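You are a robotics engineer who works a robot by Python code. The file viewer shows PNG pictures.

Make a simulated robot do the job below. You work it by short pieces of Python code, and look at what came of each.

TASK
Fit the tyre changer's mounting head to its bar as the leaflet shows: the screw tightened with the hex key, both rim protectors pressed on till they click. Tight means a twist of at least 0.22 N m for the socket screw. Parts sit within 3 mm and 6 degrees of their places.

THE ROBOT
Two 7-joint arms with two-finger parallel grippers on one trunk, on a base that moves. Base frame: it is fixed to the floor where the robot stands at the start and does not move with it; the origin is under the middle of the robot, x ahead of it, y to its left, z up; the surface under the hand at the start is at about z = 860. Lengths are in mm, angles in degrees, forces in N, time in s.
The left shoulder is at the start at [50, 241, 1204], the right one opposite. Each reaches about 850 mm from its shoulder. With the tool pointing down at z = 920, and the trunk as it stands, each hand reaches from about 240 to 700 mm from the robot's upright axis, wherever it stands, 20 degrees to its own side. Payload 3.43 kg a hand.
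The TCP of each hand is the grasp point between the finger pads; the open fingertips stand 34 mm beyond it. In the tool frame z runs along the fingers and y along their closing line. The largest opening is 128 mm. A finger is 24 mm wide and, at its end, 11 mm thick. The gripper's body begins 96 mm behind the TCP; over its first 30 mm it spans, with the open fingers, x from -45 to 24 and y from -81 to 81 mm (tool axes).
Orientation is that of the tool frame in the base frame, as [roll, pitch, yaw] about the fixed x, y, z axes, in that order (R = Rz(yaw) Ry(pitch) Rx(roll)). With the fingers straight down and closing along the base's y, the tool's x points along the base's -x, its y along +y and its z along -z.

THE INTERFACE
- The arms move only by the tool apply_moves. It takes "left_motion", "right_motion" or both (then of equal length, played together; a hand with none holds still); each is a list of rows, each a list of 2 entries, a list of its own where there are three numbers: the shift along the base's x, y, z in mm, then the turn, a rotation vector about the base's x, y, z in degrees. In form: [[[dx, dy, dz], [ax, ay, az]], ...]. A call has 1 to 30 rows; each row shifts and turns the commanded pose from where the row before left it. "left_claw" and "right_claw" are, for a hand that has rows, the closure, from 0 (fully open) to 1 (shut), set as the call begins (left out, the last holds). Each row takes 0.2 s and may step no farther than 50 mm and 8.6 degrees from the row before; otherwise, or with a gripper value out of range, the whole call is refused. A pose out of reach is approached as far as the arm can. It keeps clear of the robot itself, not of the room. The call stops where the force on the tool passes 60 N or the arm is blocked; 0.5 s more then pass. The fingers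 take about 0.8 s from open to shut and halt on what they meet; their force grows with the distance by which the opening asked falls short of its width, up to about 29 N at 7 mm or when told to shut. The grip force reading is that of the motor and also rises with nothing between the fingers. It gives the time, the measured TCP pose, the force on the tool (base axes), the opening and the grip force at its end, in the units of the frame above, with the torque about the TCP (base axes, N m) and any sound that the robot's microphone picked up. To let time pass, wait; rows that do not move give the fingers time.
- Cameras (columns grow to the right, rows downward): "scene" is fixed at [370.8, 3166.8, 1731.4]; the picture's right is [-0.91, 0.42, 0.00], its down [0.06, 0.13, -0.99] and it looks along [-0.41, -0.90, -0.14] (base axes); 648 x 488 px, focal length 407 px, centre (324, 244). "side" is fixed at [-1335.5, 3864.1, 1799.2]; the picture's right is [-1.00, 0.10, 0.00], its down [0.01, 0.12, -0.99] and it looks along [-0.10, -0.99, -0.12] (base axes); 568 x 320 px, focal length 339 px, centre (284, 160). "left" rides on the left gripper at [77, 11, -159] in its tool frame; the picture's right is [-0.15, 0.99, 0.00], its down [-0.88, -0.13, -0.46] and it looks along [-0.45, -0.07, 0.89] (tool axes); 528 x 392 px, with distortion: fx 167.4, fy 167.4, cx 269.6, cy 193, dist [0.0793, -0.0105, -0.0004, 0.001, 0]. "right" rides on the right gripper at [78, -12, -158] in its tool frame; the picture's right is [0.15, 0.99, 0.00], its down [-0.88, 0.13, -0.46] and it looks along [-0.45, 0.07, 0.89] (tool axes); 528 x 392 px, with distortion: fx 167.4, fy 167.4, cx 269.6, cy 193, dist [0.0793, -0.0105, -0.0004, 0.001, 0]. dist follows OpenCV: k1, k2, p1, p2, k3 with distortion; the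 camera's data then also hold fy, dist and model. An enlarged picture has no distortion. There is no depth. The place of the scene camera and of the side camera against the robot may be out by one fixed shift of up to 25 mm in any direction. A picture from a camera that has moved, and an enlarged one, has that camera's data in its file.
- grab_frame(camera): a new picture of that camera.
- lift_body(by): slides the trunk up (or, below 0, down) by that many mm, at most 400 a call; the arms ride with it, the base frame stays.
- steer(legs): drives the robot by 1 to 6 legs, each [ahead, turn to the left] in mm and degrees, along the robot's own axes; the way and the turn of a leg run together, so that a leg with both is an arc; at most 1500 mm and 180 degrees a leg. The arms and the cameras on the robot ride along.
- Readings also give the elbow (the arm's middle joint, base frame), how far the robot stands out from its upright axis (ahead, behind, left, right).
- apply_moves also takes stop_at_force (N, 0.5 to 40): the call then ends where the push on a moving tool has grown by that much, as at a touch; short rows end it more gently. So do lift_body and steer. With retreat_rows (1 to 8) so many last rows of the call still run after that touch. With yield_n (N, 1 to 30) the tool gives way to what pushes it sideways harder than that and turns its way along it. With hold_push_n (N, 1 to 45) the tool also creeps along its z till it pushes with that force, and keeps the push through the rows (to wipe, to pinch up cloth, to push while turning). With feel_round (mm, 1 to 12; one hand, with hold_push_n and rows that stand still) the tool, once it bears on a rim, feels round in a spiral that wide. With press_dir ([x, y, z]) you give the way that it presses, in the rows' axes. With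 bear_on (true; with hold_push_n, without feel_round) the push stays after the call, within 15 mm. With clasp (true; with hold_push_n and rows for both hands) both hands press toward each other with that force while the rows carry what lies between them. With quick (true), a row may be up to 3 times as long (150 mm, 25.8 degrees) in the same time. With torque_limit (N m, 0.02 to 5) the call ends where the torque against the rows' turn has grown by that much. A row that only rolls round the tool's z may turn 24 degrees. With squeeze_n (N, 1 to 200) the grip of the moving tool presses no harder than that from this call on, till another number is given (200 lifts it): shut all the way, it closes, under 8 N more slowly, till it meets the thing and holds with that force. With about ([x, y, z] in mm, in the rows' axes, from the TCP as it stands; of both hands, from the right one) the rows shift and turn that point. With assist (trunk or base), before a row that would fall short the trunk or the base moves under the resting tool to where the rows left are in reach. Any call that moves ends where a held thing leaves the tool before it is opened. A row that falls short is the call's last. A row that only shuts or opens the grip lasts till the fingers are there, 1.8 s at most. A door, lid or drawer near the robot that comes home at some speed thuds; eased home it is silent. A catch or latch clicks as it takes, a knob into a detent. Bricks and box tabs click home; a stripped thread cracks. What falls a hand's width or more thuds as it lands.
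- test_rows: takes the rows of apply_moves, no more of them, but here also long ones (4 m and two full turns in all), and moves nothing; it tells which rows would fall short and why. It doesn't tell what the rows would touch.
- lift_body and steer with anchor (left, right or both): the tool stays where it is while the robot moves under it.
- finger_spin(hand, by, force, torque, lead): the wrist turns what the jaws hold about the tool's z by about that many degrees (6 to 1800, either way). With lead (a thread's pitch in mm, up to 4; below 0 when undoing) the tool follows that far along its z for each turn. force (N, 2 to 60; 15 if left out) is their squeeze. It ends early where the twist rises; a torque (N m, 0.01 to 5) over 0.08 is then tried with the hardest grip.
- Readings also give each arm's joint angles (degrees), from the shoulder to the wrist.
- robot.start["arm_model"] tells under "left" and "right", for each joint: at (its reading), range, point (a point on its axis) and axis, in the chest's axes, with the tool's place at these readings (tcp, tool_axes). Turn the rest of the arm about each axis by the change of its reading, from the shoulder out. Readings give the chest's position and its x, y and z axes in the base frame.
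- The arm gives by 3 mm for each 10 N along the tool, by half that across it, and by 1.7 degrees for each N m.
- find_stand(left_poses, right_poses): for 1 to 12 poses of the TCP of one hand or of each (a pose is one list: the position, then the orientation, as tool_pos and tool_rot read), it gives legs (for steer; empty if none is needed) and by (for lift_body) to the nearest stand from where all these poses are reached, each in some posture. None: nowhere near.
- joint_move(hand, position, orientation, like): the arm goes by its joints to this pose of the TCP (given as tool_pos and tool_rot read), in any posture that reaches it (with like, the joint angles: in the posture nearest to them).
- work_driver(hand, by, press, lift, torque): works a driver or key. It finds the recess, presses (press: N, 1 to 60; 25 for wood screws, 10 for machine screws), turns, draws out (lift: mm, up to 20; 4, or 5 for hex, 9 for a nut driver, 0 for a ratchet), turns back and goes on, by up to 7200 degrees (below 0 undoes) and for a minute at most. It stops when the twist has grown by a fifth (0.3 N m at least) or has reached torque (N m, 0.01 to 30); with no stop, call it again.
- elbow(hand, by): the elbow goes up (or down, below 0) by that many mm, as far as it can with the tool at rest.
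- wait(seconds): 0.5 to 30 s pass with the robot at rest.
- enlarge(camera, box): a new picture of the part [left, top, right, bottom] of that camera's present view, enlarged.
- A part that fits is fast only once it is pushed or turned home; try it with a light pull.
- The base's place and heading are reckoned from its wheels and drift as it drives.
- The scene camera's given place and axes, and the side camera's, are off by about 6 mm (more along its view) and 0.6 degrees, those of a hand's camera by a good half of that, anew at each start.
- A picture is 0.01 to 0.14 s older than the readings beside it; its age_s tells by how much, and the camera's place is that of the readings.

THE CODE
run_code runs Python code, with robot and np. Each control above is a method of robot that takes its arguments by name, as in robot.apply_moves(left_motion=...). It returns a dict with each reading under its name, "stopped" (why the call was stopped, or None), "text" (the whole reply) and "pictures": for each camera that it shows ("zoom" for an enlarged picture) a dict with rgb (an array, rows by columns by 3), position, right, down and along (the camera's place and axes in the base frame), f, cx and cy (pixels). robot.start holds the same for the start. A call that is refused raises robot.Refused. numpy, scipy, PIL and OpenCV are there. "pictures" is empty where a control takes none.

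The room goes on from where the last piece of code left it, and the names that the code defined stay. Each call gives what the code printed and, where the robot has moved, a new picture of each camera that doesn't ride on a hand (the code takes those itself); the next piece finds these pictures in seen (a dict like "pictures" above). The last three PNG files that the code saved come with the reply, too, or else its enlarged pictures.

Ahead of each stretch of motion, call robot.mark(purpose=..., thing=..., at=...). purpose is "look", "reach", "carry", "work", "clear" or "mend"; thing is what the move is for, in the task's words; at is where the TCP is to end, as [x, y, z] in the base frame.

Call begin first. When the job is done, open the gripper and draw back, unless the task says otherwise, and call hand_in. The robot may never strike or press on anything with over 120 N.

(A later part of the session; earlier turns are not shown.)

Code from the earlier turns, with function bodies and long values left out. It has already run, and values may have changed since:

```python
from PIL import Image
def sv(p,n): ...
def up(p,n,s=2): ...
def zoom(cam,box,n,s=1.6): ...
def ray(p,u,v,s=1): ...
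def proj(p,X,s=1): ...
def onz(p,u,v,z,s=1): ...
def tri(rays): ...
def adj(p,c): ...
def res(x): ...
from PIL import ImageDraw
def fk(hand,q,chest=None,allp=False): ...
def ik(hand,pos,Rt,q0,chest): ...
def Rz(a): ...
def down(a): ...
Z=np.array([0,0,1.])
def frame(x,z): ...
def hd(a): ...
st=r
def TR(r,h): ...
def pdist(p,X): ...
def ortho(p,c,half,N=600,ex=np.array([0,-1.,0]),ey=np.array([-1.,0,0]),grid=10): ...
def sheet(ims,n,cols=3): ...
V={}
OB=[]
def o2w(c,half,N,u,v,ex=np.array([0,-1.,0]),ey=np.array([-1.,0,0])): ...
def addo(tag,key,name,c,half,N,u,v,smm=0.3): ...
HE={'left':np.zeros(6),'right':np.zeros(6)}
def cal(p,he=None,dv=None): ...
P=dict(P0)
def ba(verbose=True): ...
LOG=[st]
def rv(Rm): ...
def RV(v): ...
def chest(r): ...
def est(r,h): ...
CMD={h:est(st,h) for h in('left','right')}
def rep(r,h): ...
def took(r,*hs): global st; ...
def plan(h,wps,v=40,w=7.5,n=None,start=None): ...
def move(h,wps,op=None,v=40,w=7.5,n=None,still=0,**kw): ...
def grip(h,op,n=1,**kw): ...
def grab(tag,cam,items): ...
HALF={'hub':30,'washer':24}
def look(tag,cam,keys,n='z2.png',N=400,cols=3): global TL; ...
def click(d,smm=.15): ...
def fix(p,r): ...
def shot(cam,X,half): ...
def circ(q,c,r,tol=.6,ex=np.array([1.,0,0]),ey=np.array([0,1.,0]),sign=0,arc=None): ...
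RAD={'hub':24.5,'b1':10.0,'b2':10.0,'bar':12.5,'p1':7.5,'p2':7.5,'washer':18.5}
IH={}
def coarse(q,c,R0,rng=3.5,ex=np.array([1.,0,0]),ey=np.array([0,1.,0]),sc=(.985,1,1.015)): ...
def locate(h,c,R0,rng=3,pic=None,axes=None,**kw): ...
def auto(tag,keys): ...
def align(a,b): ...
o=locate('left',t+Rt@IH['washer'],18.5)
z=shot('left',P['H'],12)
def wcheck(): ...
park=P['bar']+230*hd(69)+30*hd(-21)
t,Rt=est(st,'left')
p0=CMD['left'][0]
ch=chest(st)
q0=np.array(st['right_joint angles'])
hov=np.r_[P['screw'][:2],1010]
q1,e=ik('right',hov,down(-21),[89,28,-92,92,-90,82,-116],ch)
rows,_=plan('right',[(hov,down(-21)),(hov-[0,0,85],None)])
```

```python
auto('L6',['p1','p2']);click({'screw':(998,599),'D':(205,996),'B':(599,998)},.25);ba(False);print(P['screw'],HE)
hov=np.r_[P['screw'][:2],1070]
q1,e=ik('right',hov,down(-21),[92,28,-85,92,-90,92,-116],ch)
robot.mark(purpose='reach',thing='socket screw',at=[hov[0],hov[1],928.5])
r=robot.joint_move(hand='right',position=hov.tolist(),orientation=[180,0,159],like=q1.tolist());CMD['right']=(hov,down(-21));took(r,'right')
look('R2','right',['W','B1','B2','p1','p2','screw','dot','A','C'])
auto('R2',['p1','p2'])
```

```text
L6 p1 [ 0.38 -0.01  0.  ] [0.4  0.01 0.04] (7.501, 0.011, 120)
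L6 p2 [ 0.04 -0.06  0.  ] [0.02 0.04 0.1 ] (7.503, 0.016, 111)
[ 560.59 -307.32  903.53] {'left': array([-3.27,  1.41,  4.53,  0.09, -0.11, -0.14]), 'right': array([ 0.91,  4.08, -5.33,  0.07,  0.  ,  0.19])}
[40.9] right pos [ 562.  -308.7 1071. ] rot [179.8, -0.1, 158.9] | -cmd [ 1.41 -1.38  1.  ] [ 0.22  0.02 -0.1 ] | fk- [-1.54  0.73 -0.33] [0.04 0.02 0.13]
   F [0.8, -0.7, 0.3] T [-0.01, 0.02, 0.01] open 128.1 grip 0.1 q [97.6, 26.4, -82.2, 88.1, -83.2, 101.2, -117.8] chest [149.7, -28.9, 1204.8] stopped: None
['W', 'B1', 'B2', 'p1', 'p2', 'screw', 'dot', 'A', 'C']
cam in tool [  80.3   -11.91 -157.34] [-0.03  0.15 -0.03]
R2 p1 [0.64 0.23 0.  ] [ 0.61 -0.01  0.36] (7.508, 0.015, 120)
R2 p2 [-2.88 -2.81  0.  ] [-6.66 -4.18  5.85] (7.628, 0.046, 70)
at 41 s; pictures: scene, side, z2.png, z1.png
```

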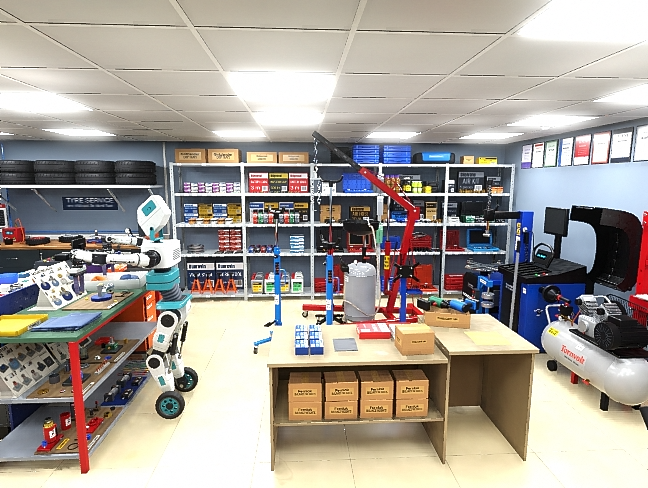

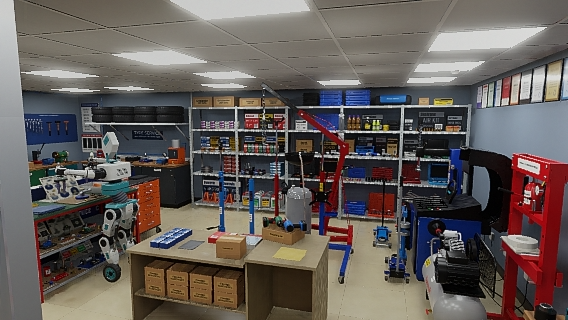

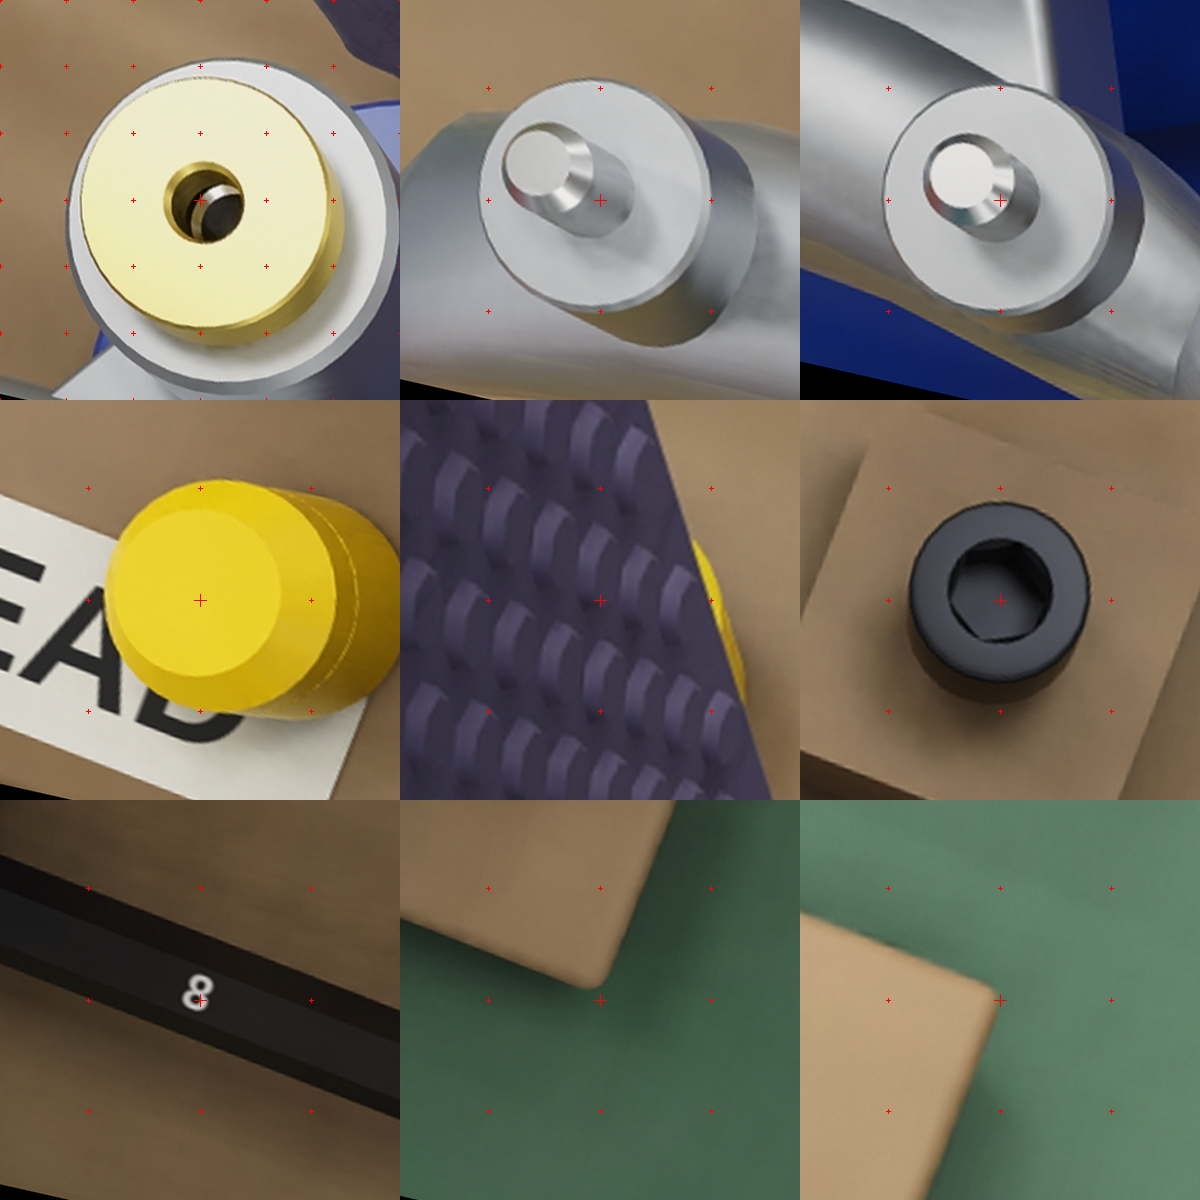

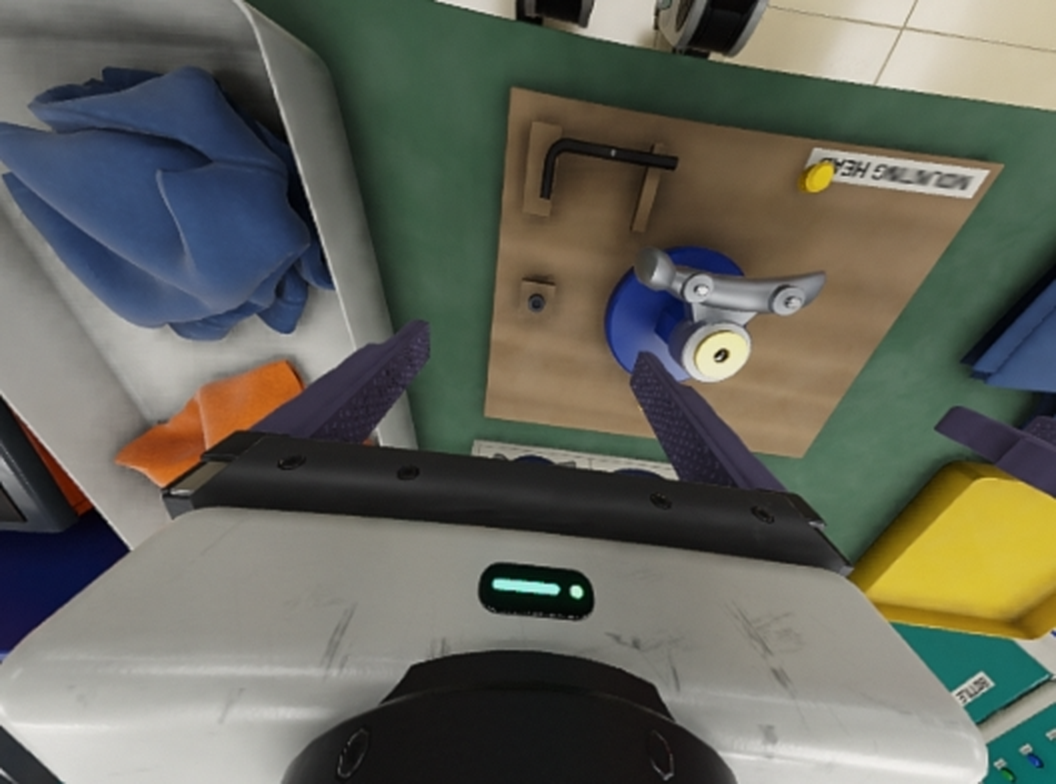

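```python
OB[:]=[x for x in OB if not(x[0]=='R2' and x[2]=='p2')]
click({'screw':(1000,590),'dot':(198,993),'A':(603,994),'C':(1002,990)},.15)
auto('R2',['W','B1','B2']);auto('L6',['W','B1','B2']);ba()
s_=P['screw'];CMD['right']=est(st,'right')
r=move('right',[([s_[0],s_[1],938],down(-21))],op=36,v=25)
RAD['screw']=4.65;HALF['screw']=12
look('R3','right',['screw','dot','A','C','p1','p2'])
print(locate('right',P['screw'],4.65,pic=V['R3','screw']),est(st,'right')[0])
```

```text
R2 W [-0.45 -0.64  0.  ] [-0.27 -0.47 -0.35] (18.473, 0.058, 119)
R2 B1 [0.61 0.82 0.  ] [0.16 0.07 1.15] (10.045, 0.043, 118)
R2 B2 [0.19 0.39 0.  ] [0.01 0.15 0.59] (10.023, 0.028, 120)
L6 W [-0.48  2.12  0.  ] [-0.1   4.14  1.55] (18.657, 0.066, 77)
L6 B1 [-0.52 -0.16  0.  ] [-0.37  0.24  0.41] (10.021, 0.052, 100)
L6 B2 [-0.53  0.93  0.  ] [2.57 8.97 6.29] (10.329, 0.032, 74)
cost 33.3 {'left': array([-3.23,  1.42,  4.3 ,  0.1 , -0.1 , -0.17]), 'right': array([ 1.14,  4.09, -5.4 ,  0.08, -0.03,  0.18])} [-0.28  0.39  0.03] [-1.13  1.17 -0.37]
A [ 395.87 -291.12  871.09] [0.4  0.37 0.99]
B [548.45  99.34 871.14] [0.4  0.41 0.98]
B1 [ 585.52 -120.65  976.4 ] [0.26 0.24 0.87]
B2 [ 560.98 -183.21  975.92] [0.27 0.25 0.87]
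C [ 692.84 -406.45  871.3 ] [0.44 0.44 0.98]
D [845.27 -16.62 871.16] [0.52 0.37 1.  ]
W [ 612.92 -171.51  987.79] [0.27 0.25 0.88]
b1 [706.67 -46.06 901.14] [0.29 0.27 1.  ]
b2 [770.2  -69.44 901.27] [0.36 0.3  1.01]
bar [ 613.5  -172.41  980.82] [0.27 0.26 0.89]
dot [ 457.99 -218.87  892.  ] [0.3  0.27 0.95]
hub [758.16 -17.2  906.71] [0.37 0.27 1.02]
lab [550.2   88.86 872.02] [0.41 0.49 1.08]
p1 [517.79 -49.92 885.86] [0.26 0.23 0.88]
p2 [ 713.57 -203.98  885.69] [0.27 0.3  0.95]
screw [ 560.77 -307.3   903.86] [0.29 0.25 0.91]
washer [ 512.88 -123.56  877.67] [0.26 0.23 0.89]
[('R0', 'screw', array([0.67, 2.04]))]
[42.7] right pos [ 559.  -307.2  937. ] rot [-179.9, 0.2, 159.2] | -cmd [-1.77  0.1  -1.  ] [-0.16 -0.15  0.2 ] | fk- [ 1.5   0.16 -0.09] [-0.15  0.17 -0.11]
   F [0.4, -0.1, -0.2] T [0.03, -0.02, 0.04] open 35.9 grip 0.1 q [85.2, 27.4, -89.2, 91.1, -94.5, 88.9, -117.0] chest [149.8, -28.8, 1204.8] stopped: None
   >> right joints allow a turn about the tool's z of: [290.0, -50.0]
['screw', 'dot', 'C', 'p2']
cam in tool [  76.89  -11.57 -158.  ] [0.1  0.13 0.22]
(array([ 560.22, -307.91,  903.86]), array([ 558.85, -307.52,  907.35]), 4.734, 0.014, 118) [ 559.75 -307.12  936.95]
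at 43 s; pictures: scene, side, z2.png, z1.png
```

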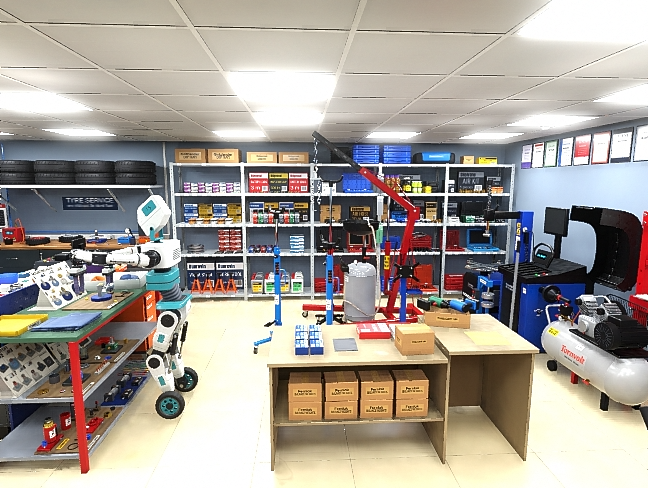

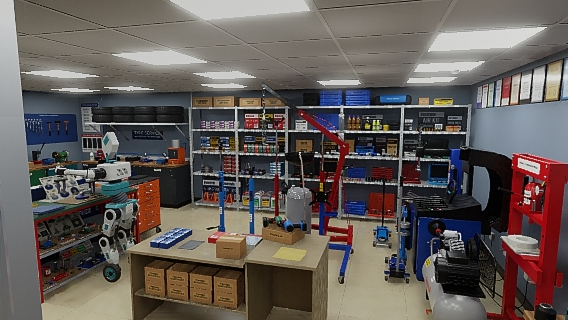

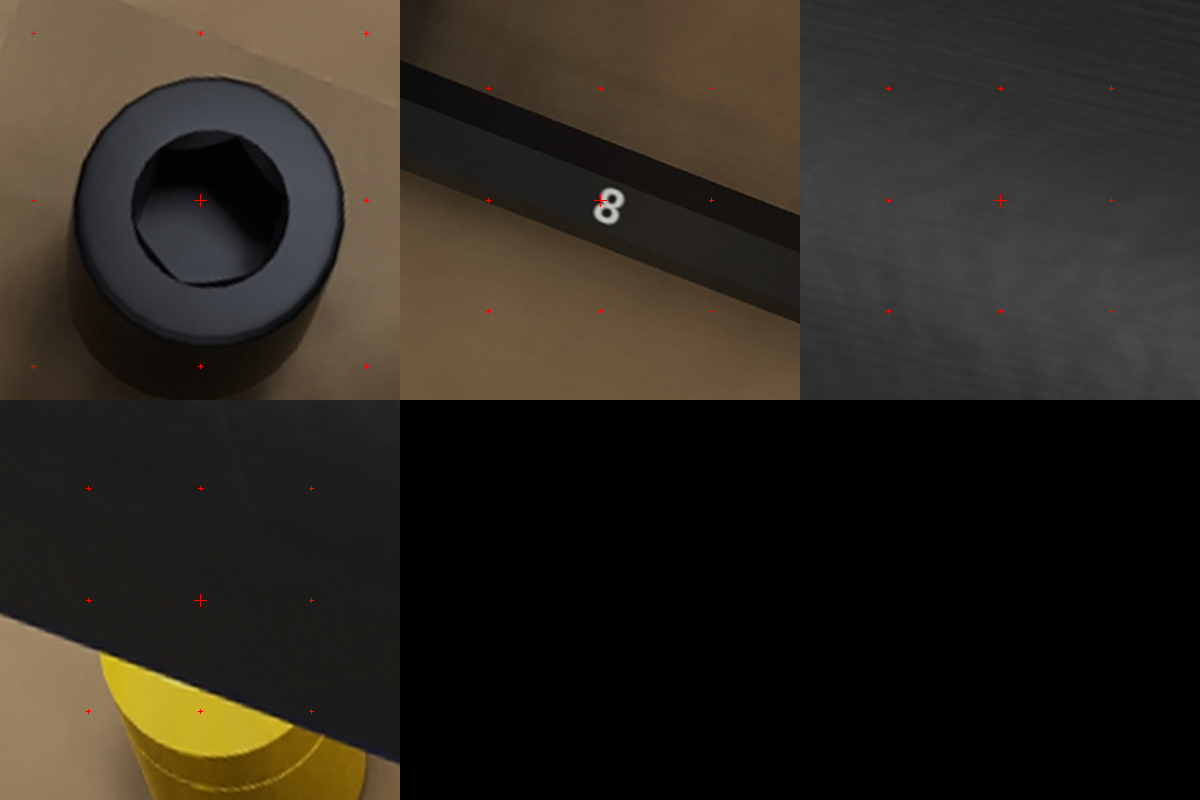

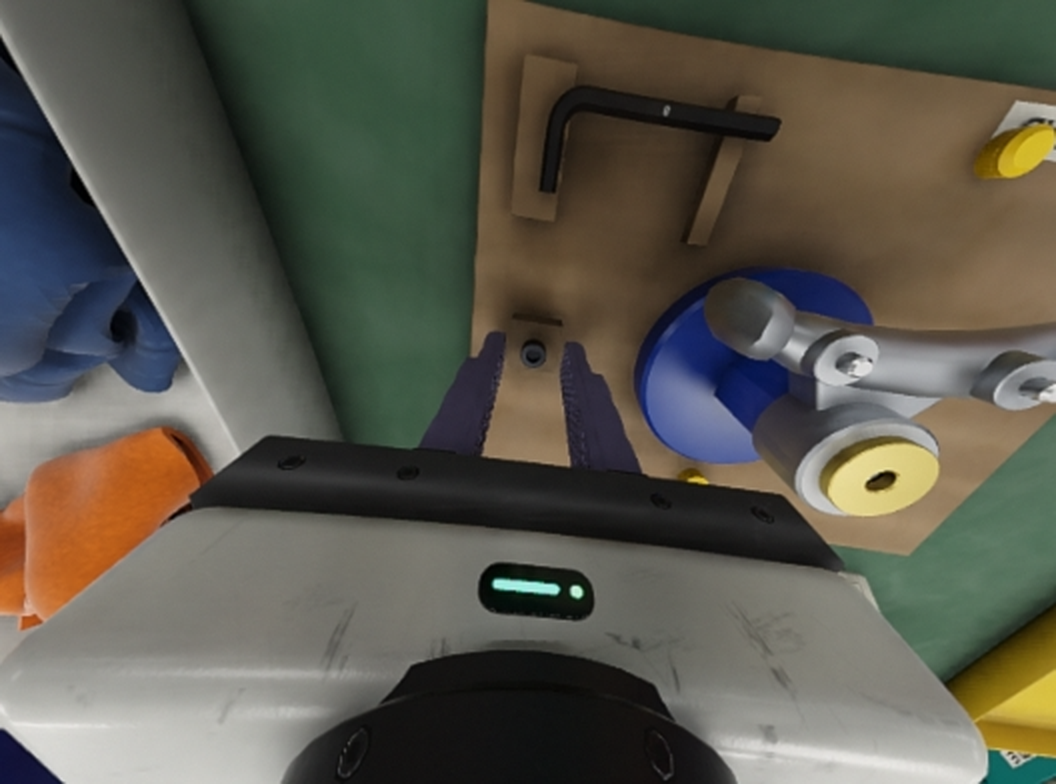

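```python
RAD['screw']=4.73
click({'screw':(210,209),'dot':(609,206)},.15)
grab('R3','right',{'key':(P['dot']+[8,0,0],62),'kshort':([476,-281,889],16),'klong':([478,-168,889],16),'W':(P['W'],24),'B2':(P['B2'],16)})
auto('R3',['W','B2'])
t,Rt=est(st,'right');CMD['right']=(t,Rt)
r=move('right',[(t+[.45,-.8,-7.8],down(-21))],v=8)
r=grip('right',0)
t,Rt=est(st,'right');o=locate('right',P['screw'],4.73);IH['screw']=Rt.T@(o[0]-t);print(o,IH['screw'])
assert 12<r['right_opening']<18
CMD['right']=(t,Rt)
tg=np.array([613.3,-172.1,988+32+9])-Rt@IH['screw']
robot.mark(purpose='carry',thing='socket screw',at=(tg-[0,0,17]).tolist())
r=move('right',[(t+[0,0,30],None),(t+[0,0,70],None),(np.r_[(t*.65+tg*.35)[:2],1060],None),(tg,None)],v=25)
t,Rt=est(st,'right');o=locate('right',t+Rt@IH['screw'],4.73);print(o,Rt.T@(o[0]-t))
for k in('W','B1','B2'):print(k,P[k],locate('right',P[k],RAD[k]))
za=shot('right',P['W']+[0,0,18],32);zb=shot('left',P['W']+[0,0,18],32);up(za,'z1.png');up(zb,'z2.png');up(shot('scene',P['W']+[0,0,18],70),'z3.png')
```

```text
R3 W [-0.23 -0.38  0.  ] [-3.03 -2.84  2.42] (18.908, 0.076, 84)
R3 B2 [-0.72 -0.58  0.  ] [-0.8  -0.69  0.13] (10.011, 0.044, 100)
[43.5] right pos [ 560.6 -306.2  930. ] rot [-179.9, 0.2, 159.2] | -cmd [0.4  1.72 0.85] [-0.16 -0.15  0.2 ] | fk- [ 0.47 -1.59 -0.19] [-0.09  0.14 -0.16]
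   F [-0.3, 0.2, -0.2] T [0.01, 0.0, 0.0] open 35.9 grip 0.0 q [84.5, 27.4, -89.5, 90.8, -95.1, 88.2, -117.2] chest [149.7, -28.8, 1204.8] stopped: None
   >> right joints allow a turn about the tool's z of: [290.0, -50.0]
[44.2] right pos [ 560.6 -306.2  929.9] rot [-179.9, 0.2, 159.2] | -cmd [0.4  1.72 0.75] [-0.16 -0.15  0.2 ] | fk- [ 0.48 -1.6  -0.09] [-0.09  0.14 -0.16]
   F [0.1, -0.1, 0.6] T [0.0, 0.0, 0.02] open 15.0 grip 28.8 q [84.5, 27.4, -89.5, 90.8, -95.1, 88.2, -117.2] chest [149.7, -28.8, 1204.8] stopped: None
   >> right joints allow a turn about the tool's z of: [290.0, -50.0]
(array([ 560.18, -307.03,  903.86]), array([ 560.36, -307.08,  903.4 ]), 4.719, 0.014, 118) [ 0.67 -0.19 26.  ]
[47.3] right pos [ 613.7 -171.5 1054.7] rot [179.8, 0.0, 159.1] | -cmd [-0.26  0.57 -0.3 ] [ 0.39  0.01 -0.02] | fk- [-0.11 -1.03  0.34] [-0.11 -0.09 -0.04]
   F [1.3, 0.7, -0.2] T [0.04, 0.02, -0.04] open 15.0 grip 29.2 q [96.7, 2.0, -83.2, 70.1, -86.1, 98.7, -111.9] chest [149.8, -28.9, 1204.8] stopped: None
   >> right joints allow a turn about the tool's z of: [300.0, -60.0]
(array([ 613.01, -171.89, 1028.88]), array([ 613.13, -171.92, 1028.57]), 4.722, 0.016, 119) [ 0.67 -0.18 26.  ]
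W [ 612.92 -171.51  987.79] (array([ 611.31, -171.09,  987.79]), array([ 611.42, -171.12,  987.46]), 18.473, 0.026, 67)
B1 [ 585.52 -120.65  976.4 ] (array([ 585.59, -120.45,  976.4 ]), array([ 585.61, -120.44,  976.32]), 9.997, 0.016, 120)
B2 [ 560.98 -183.21  975.92] (array([ 561.18, -183.33,  975.92]), array([ 561.11, -183.24,  976.55]), 10.026, 0.016, 120)
at 47 s; pictures: scene, side, z1.png, z2.png, z3.png
```

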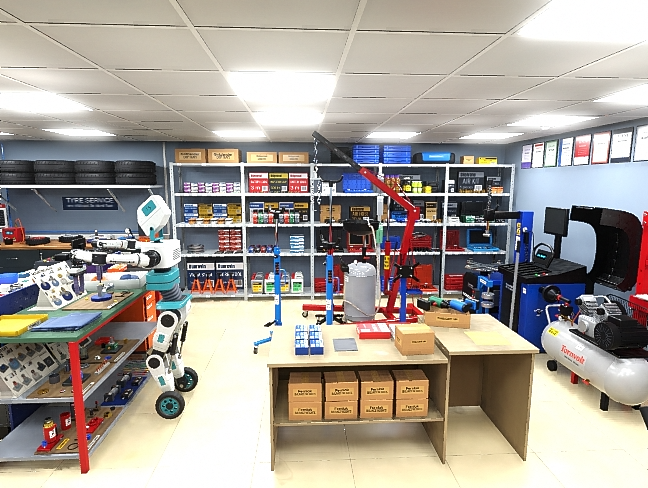

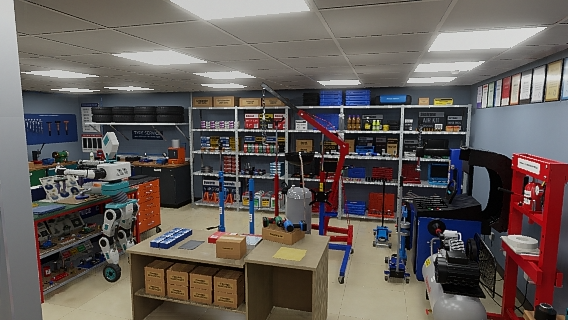

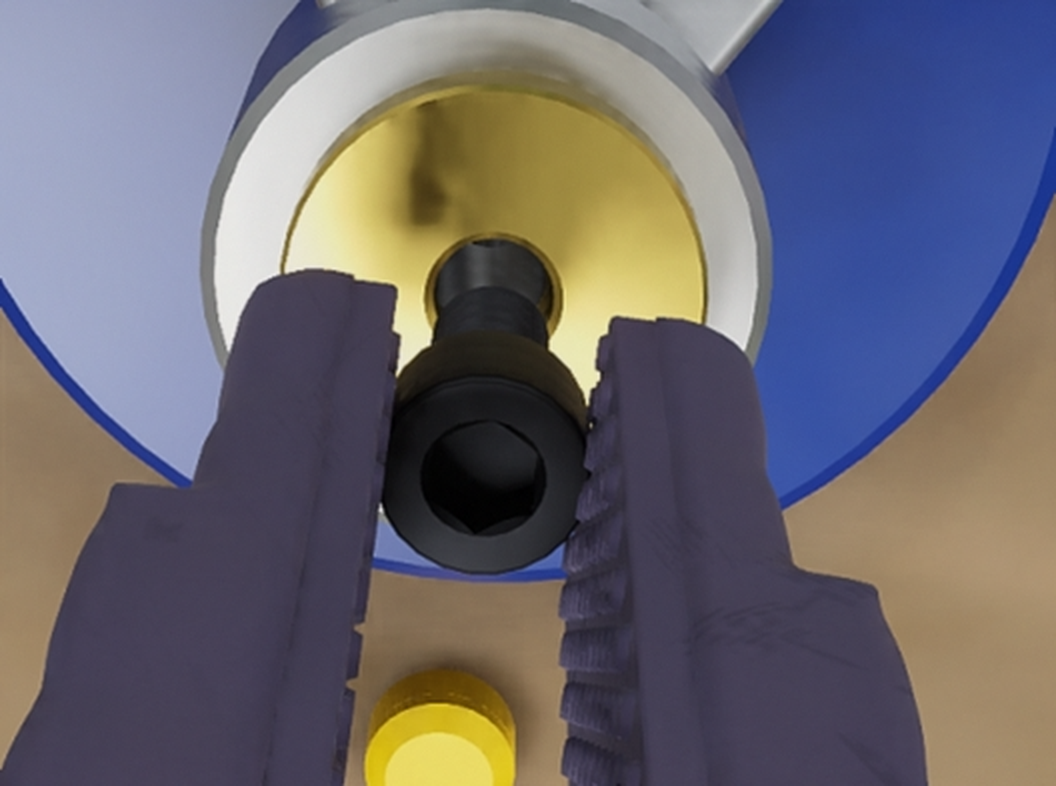

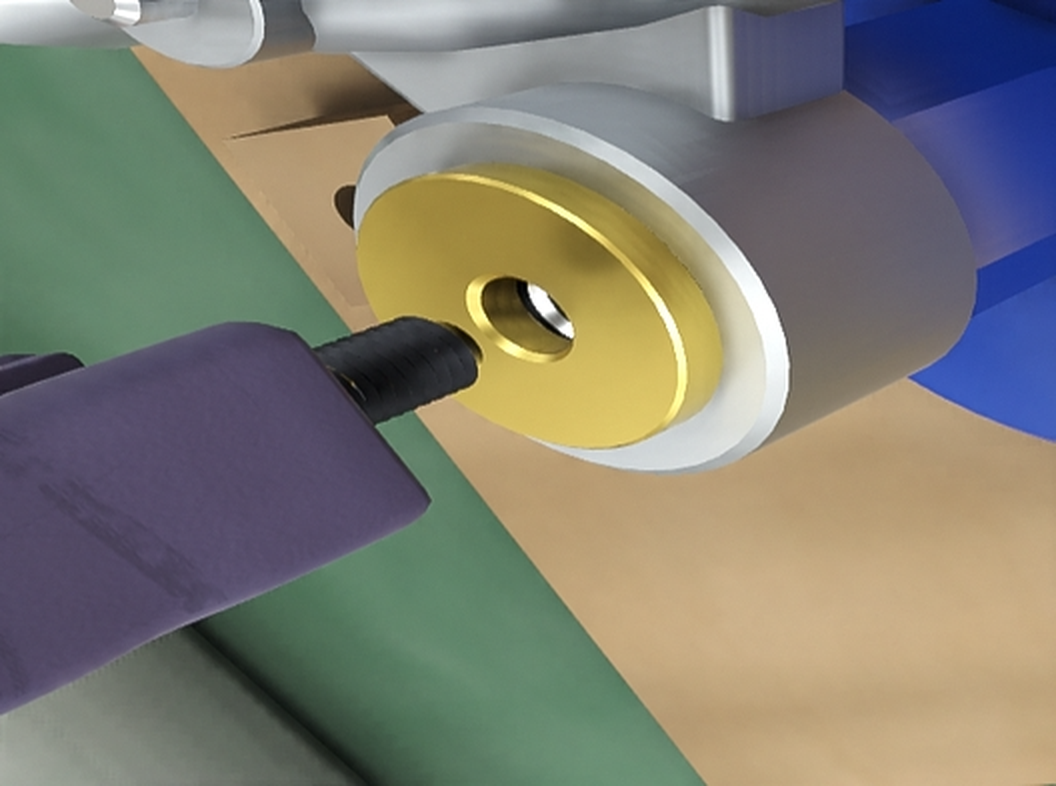

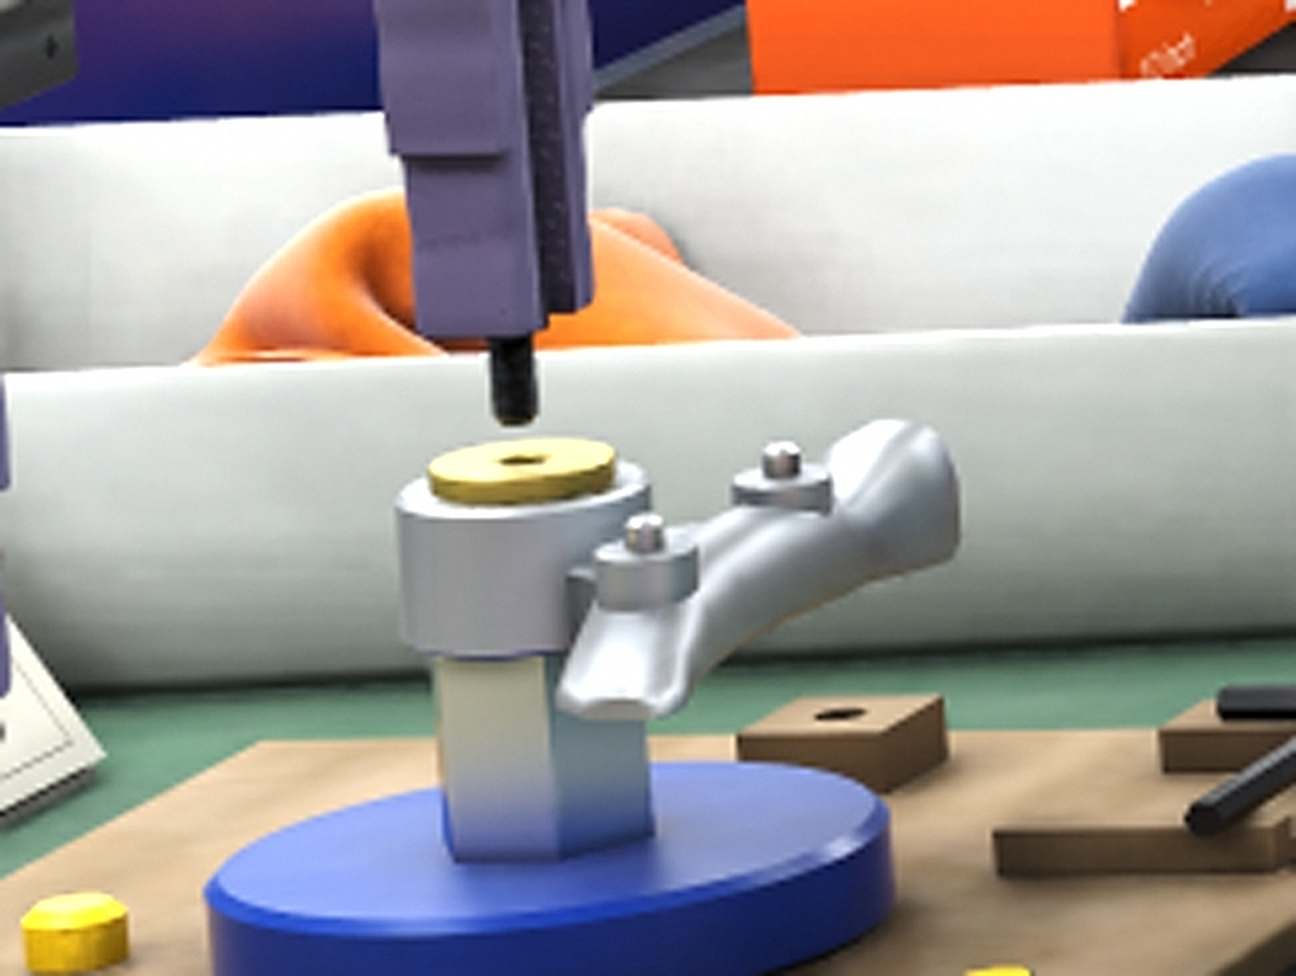

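```python
def ring(c,r,ex=np.array([1.,0,0]),ey=np.array([0,1.,0]),n=48,ph=0):
    th=np.radians(ph)+np.linspace(0,2*np.pi,n+1);return np.asarray(c)+r*(np.cos(th)[:,None]*ex+np.sin(th)[:,None]*ey)
def overlay(q,curves,n=None,s=2.4,gam=1):
    a=(255*(q['rgb']/255.)**gam).astype(np.uint8);im=Image.fromarray(a);im=im.resize((int(im.width*s),int(im.height*s)),Image.LANCZOS);d=ImageDraw.Draw(im)
    for X,col in curves:d.line([tuple(u) for u in proj(q,np.array(X),s)+.5],fill=col,width=1)
    if n:im.save(n)
    return im
OB[:]=[x for x in OB if not(x[0] in('L6','R3') and x[2]=='W') and not(x[0]=='L6' and x[2]=='B2')];ba(False);print(P['W'],P['bar'],HE)
Rgr=est(LOG[-2],'right')[1];sax=Rgr.T@(-Z)
t,Rt=est(st,'right');o=locate('right',t+Rt@IH['screw'],4.73);IH['screw']=Rt.T@(o[0]-t);top=o[0];tip=top+31*Rt@sax;print(top,tip)
cv=[(ring(P['W'],18.5),'red'),(ring(P['W'],6.1),'red'),(ring(tip,4.9),'lime'),(ring(top,4.73),'lime'),(ring([613.6,-172.6,981.8],24.5),'cyan')]
overlay(cal(za),cv,'z1.png',gam=.7);overlay(cal(zb),cv,'z2.png',gam=.7)
```

```text
[ 610.19 -174.32  993.22] [ 613.47 -172.54  980.55] {'left': array([-3.28,  1.42,  4.51,  0.1 , -0.11, -0.15]), 'right': array([ 0.89,  4.26, -5.38,  0.1 ,  0.02,  0.22])}
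[ 613.06 -171.86 1028.88] [ 613.08 -171.67  997.88]
at 47 s; pictures: z1.png, z2.png
```

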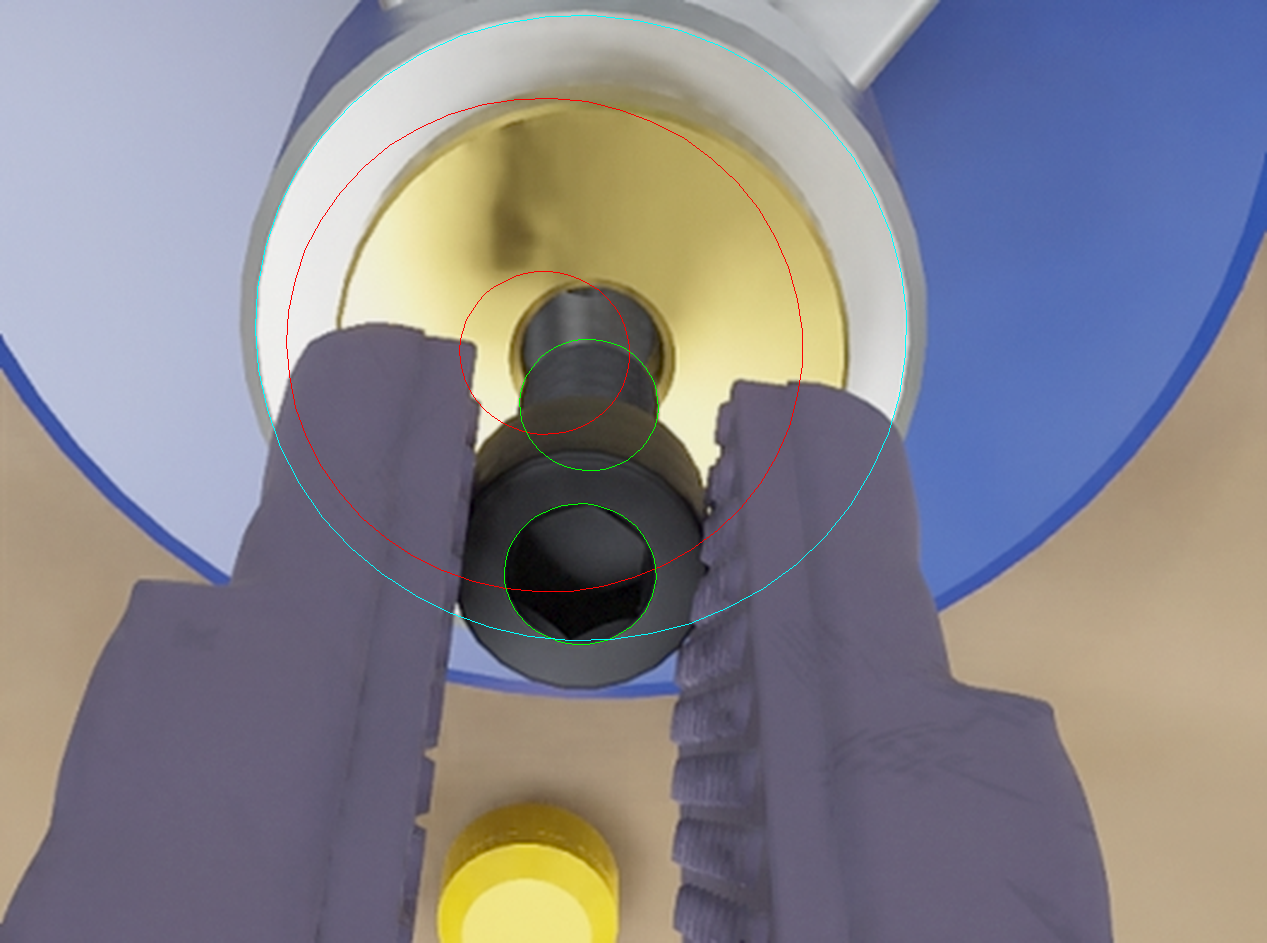

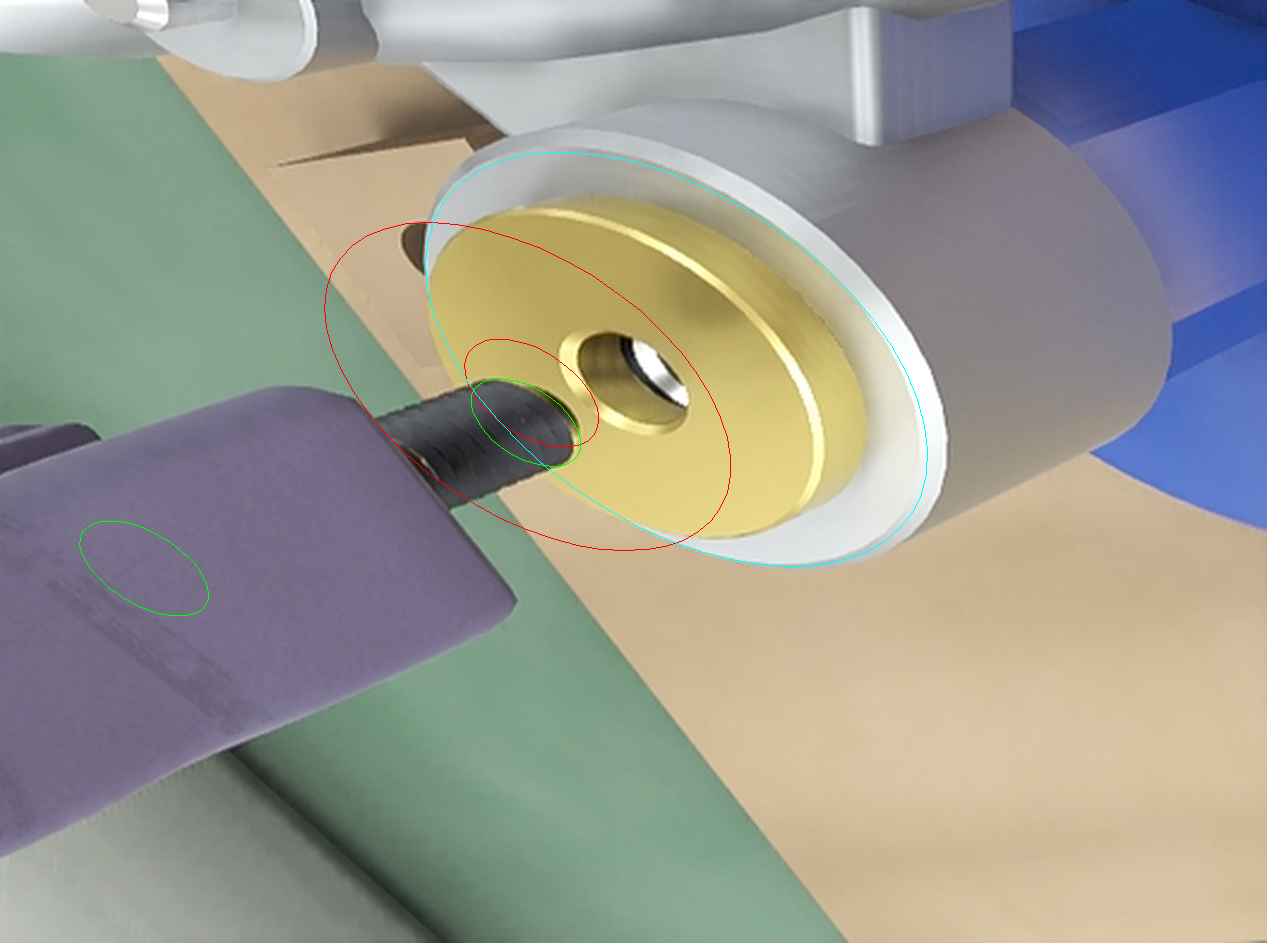

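```python
OB[:]=[x for x in OB if x[2]!='W']
Wc,e=tri([ray(cal(za),594,361,2.4),ray(cal(zb),624,381,2.4)]);print(Wc,e);P['W']=Wc
d=np.r_[(.65*Wc+.35*P['bar'])[:2]-tip[:2],0];print(d)
assert np.linalg.norm(d)<1.5
CMD['right']=(t,Rt)
r=move('right',[(t+d+[0,0,-5],None),(t+d+[0,0,-24],None)],v=3,stop_at_force=5)
def scheck():
    global za,zb
    t,Rt=est(st,'right');o=locate('right',t+Rt@IH['screw'],4.73);print(o,Rt.T@(o[0]-t))
    za=shot('right',P['W']+[0,0,10],28);zb=shot('left',P['W']+[0,0,10],28)
    sheet([overlay(za,[],s=1.3,gam=.7),overlay(zb,[],s=1.3,gam=.7),overlay(shot('scene',P['W']+[0,0,18],70),[],s=1.05),overlay(shot('side',P['W']+[0,0,18],70),[],s=1.2)],'z1.png',2)
scheck()
```

```text
[ 612.98 -171.31  988.2 ] [0.22, 0.22]
[ 0.07 -0.07  0.  ]
[49.8] right pos [ 613.5 -171.9 1031.1] rot [179.8, 0.0, 159.1] | -cmd [-0.22  0.18  0.23] [0.06 0.04 0.02] | fk- [ 0.56 -0.21  0.02] [-0.14 -0.07  0.02]
   F [-0.3, -0.5, 0.1] T [0.01, 0.01, 0.0] open 15.0 grip 29.0 q [94.5, 2.3, -84.6, 71.1, -87.6, 96.6, -111.6] chest [149.8, -28.8, 1204.8] stopped: None
   >> right joints allow a turn about the tool's z of: [280.0, -60.0]
(array([ 613.19, -171.85, 1005.11]), array([ 613.36, -171.9 , 1004.7 ]), 4.72, 0.016, 120) [ 0.63 -0.13 26.  ]
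at 50 s; pictures: scene, side, z1.png
```

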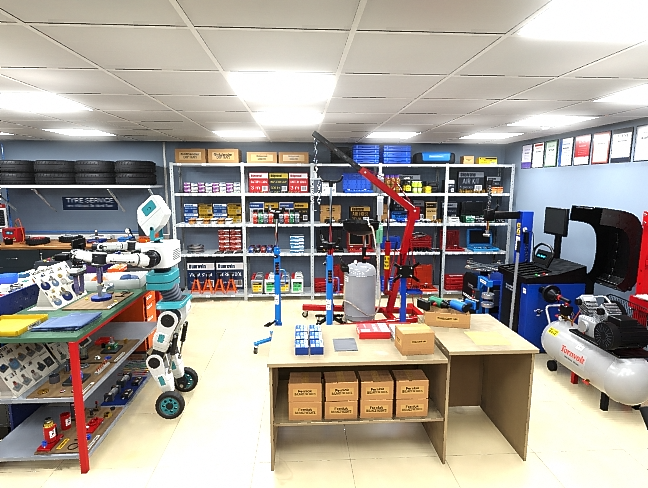

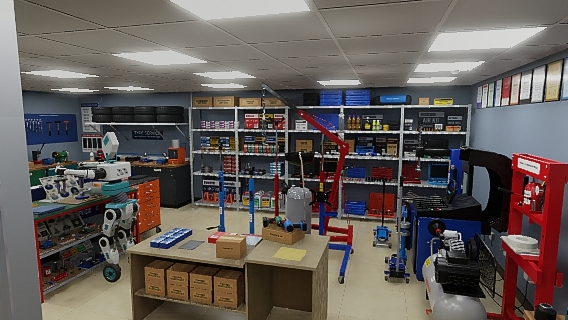

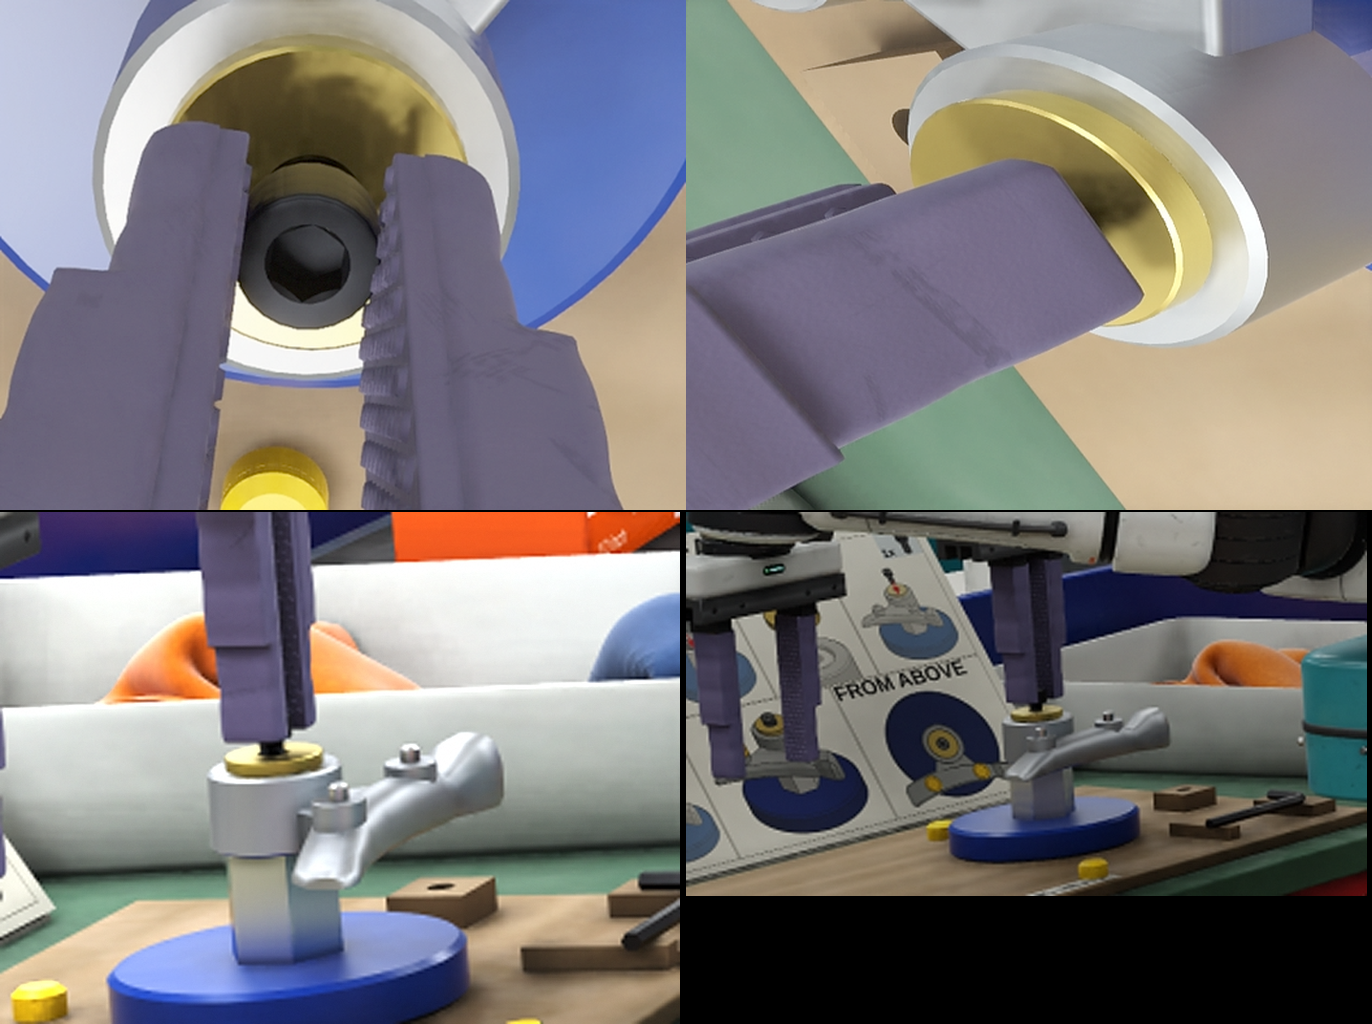

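```python
r=move('right',[(CMD['right'][0]+[.1,-.25,-8],None)],v=1.2,stop_at_force=3.5)
scheck()
```

```text
[51.0] right pos [ 614.4 -170.7 1030.7] rot [179.8, -0.1, 159.1] | -cmd [0.58 1.63 7.83] [0.09 0.14 0.02] | fk- [-0.28 -1.64 -0.32] [-0.13 -0.06  0.02]
   F [-0.2, 0.5, -0.1] T [-0.02, 0.01, 0.01] open 15.0 grip 28.7 q [94.4, 2.3, -84.6, 71.0, -87.6, 96.6, -111.7] chest [149.7, -28.8, 1204.8] stopped: stopped in row 3 (right hand): the force on the tool changed by as much as was asked; the commanded pose now lies on the row's line, as far along as the tool got
   >> right joints allow a turn about the tool's z of: [280.0, -60.0]
   >> stopped in row 3 (right hand): the force on the tool changed by as much as was asked; the commanded pose now lies on the row's line, as far along as the tool got
(array([ 613.53, -171.51, 1004.54]), array([ 613.72, -171.56, 1004.07]), 4.718, 0.015, 119) [ 0.66 -0.31 26.  ]
at 51 s; pictures: scene, side, z1.png
```

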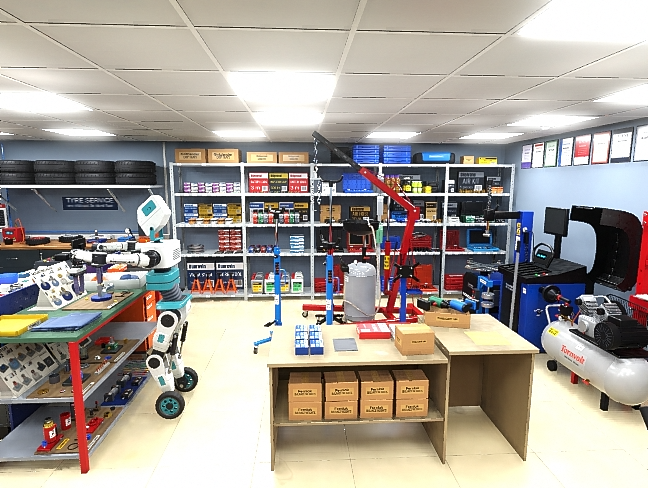

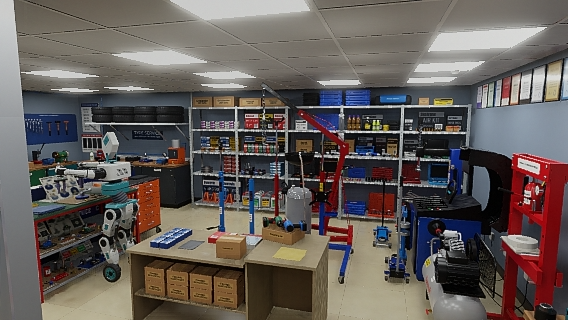

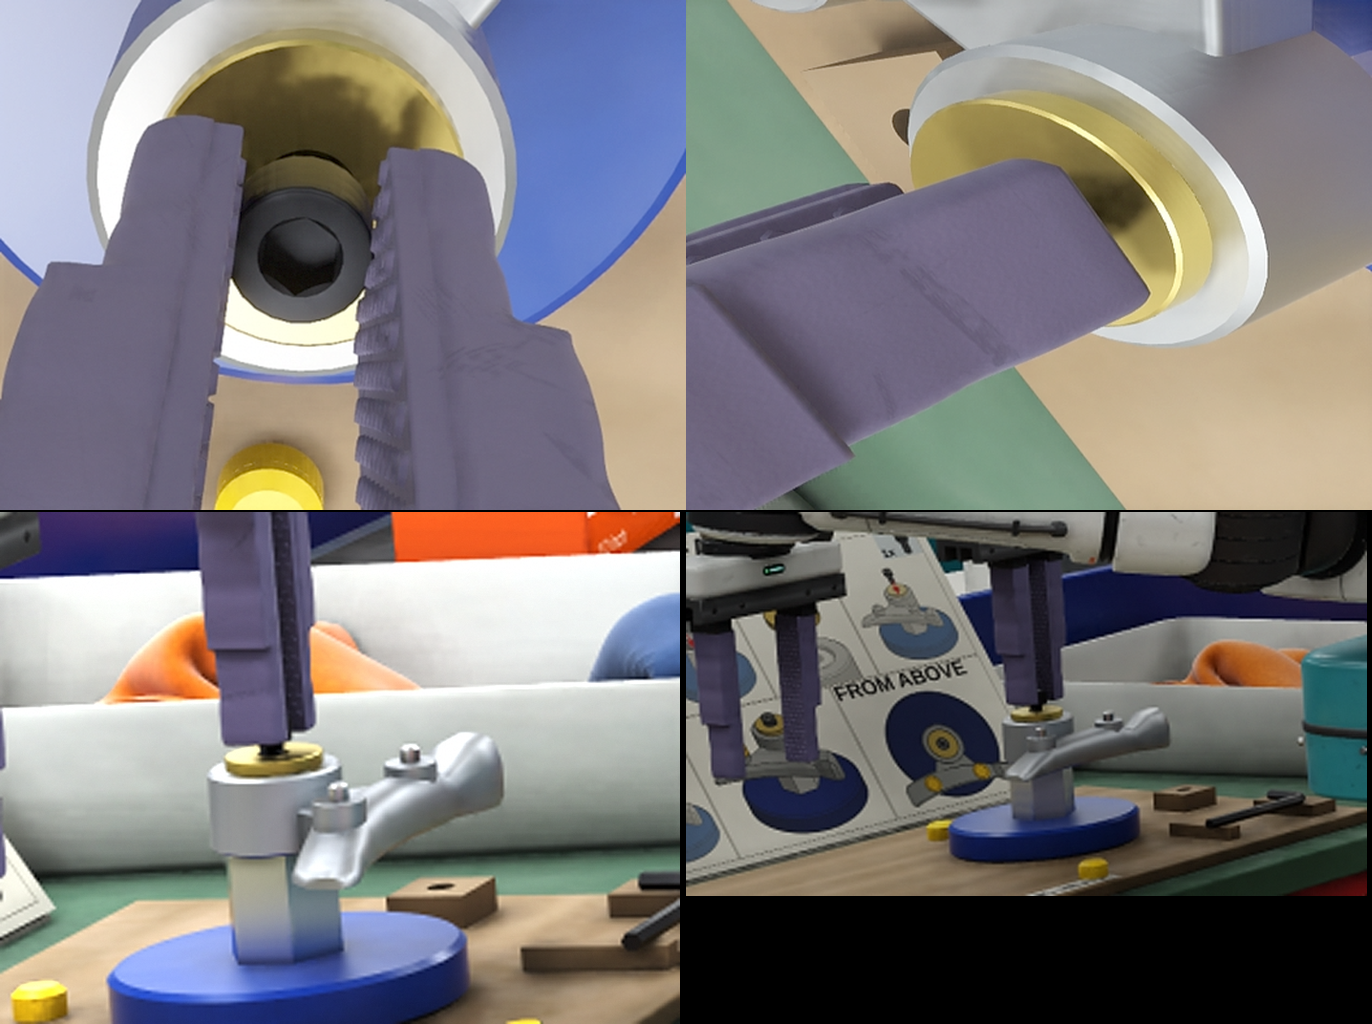

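```python
t,Rt=est(st,'right')
robot.mark(purpose='work',thing='socket screw',at=(t-[0,0,6]).tolist())
r=robot.finger_spin(hand='right',by=360,force=12,torque=0.06,lead=1.5);CMD['right']=(t,Rt);took(r,'right')
scheck()
```

```text
[63.4] right pos [ 613.  -172.  1027.7] rot [179.9, 0.5, -20.9] | -cmd [-1.26 -0.48 -2.84] [  0.77  -0.38 179.99] | fk- [0.63 0.27 1.02] [ 0.14 -0.16 -0.07]
   F [-0.2, 0.1, -0.7] T [0.02, 0.0, -0.02] open 25.2 grip 0.1 q [96.2, 2.3, -87.6, 70.7, -84.6, 94.6, 68.1] chest [149.7, -28.8, 1204.8] stopped: None
   >> fingers rolled: 360.0
   >> strokes: 3
(array([ 614.13, -171.97, 1002.21]), array([ 614.  , -171.93, 1001.91]), 4.722, 0.016, 110) [ 1.   -0.2  25.99]
at 63 s; pictures: scene, side, z1.png
```

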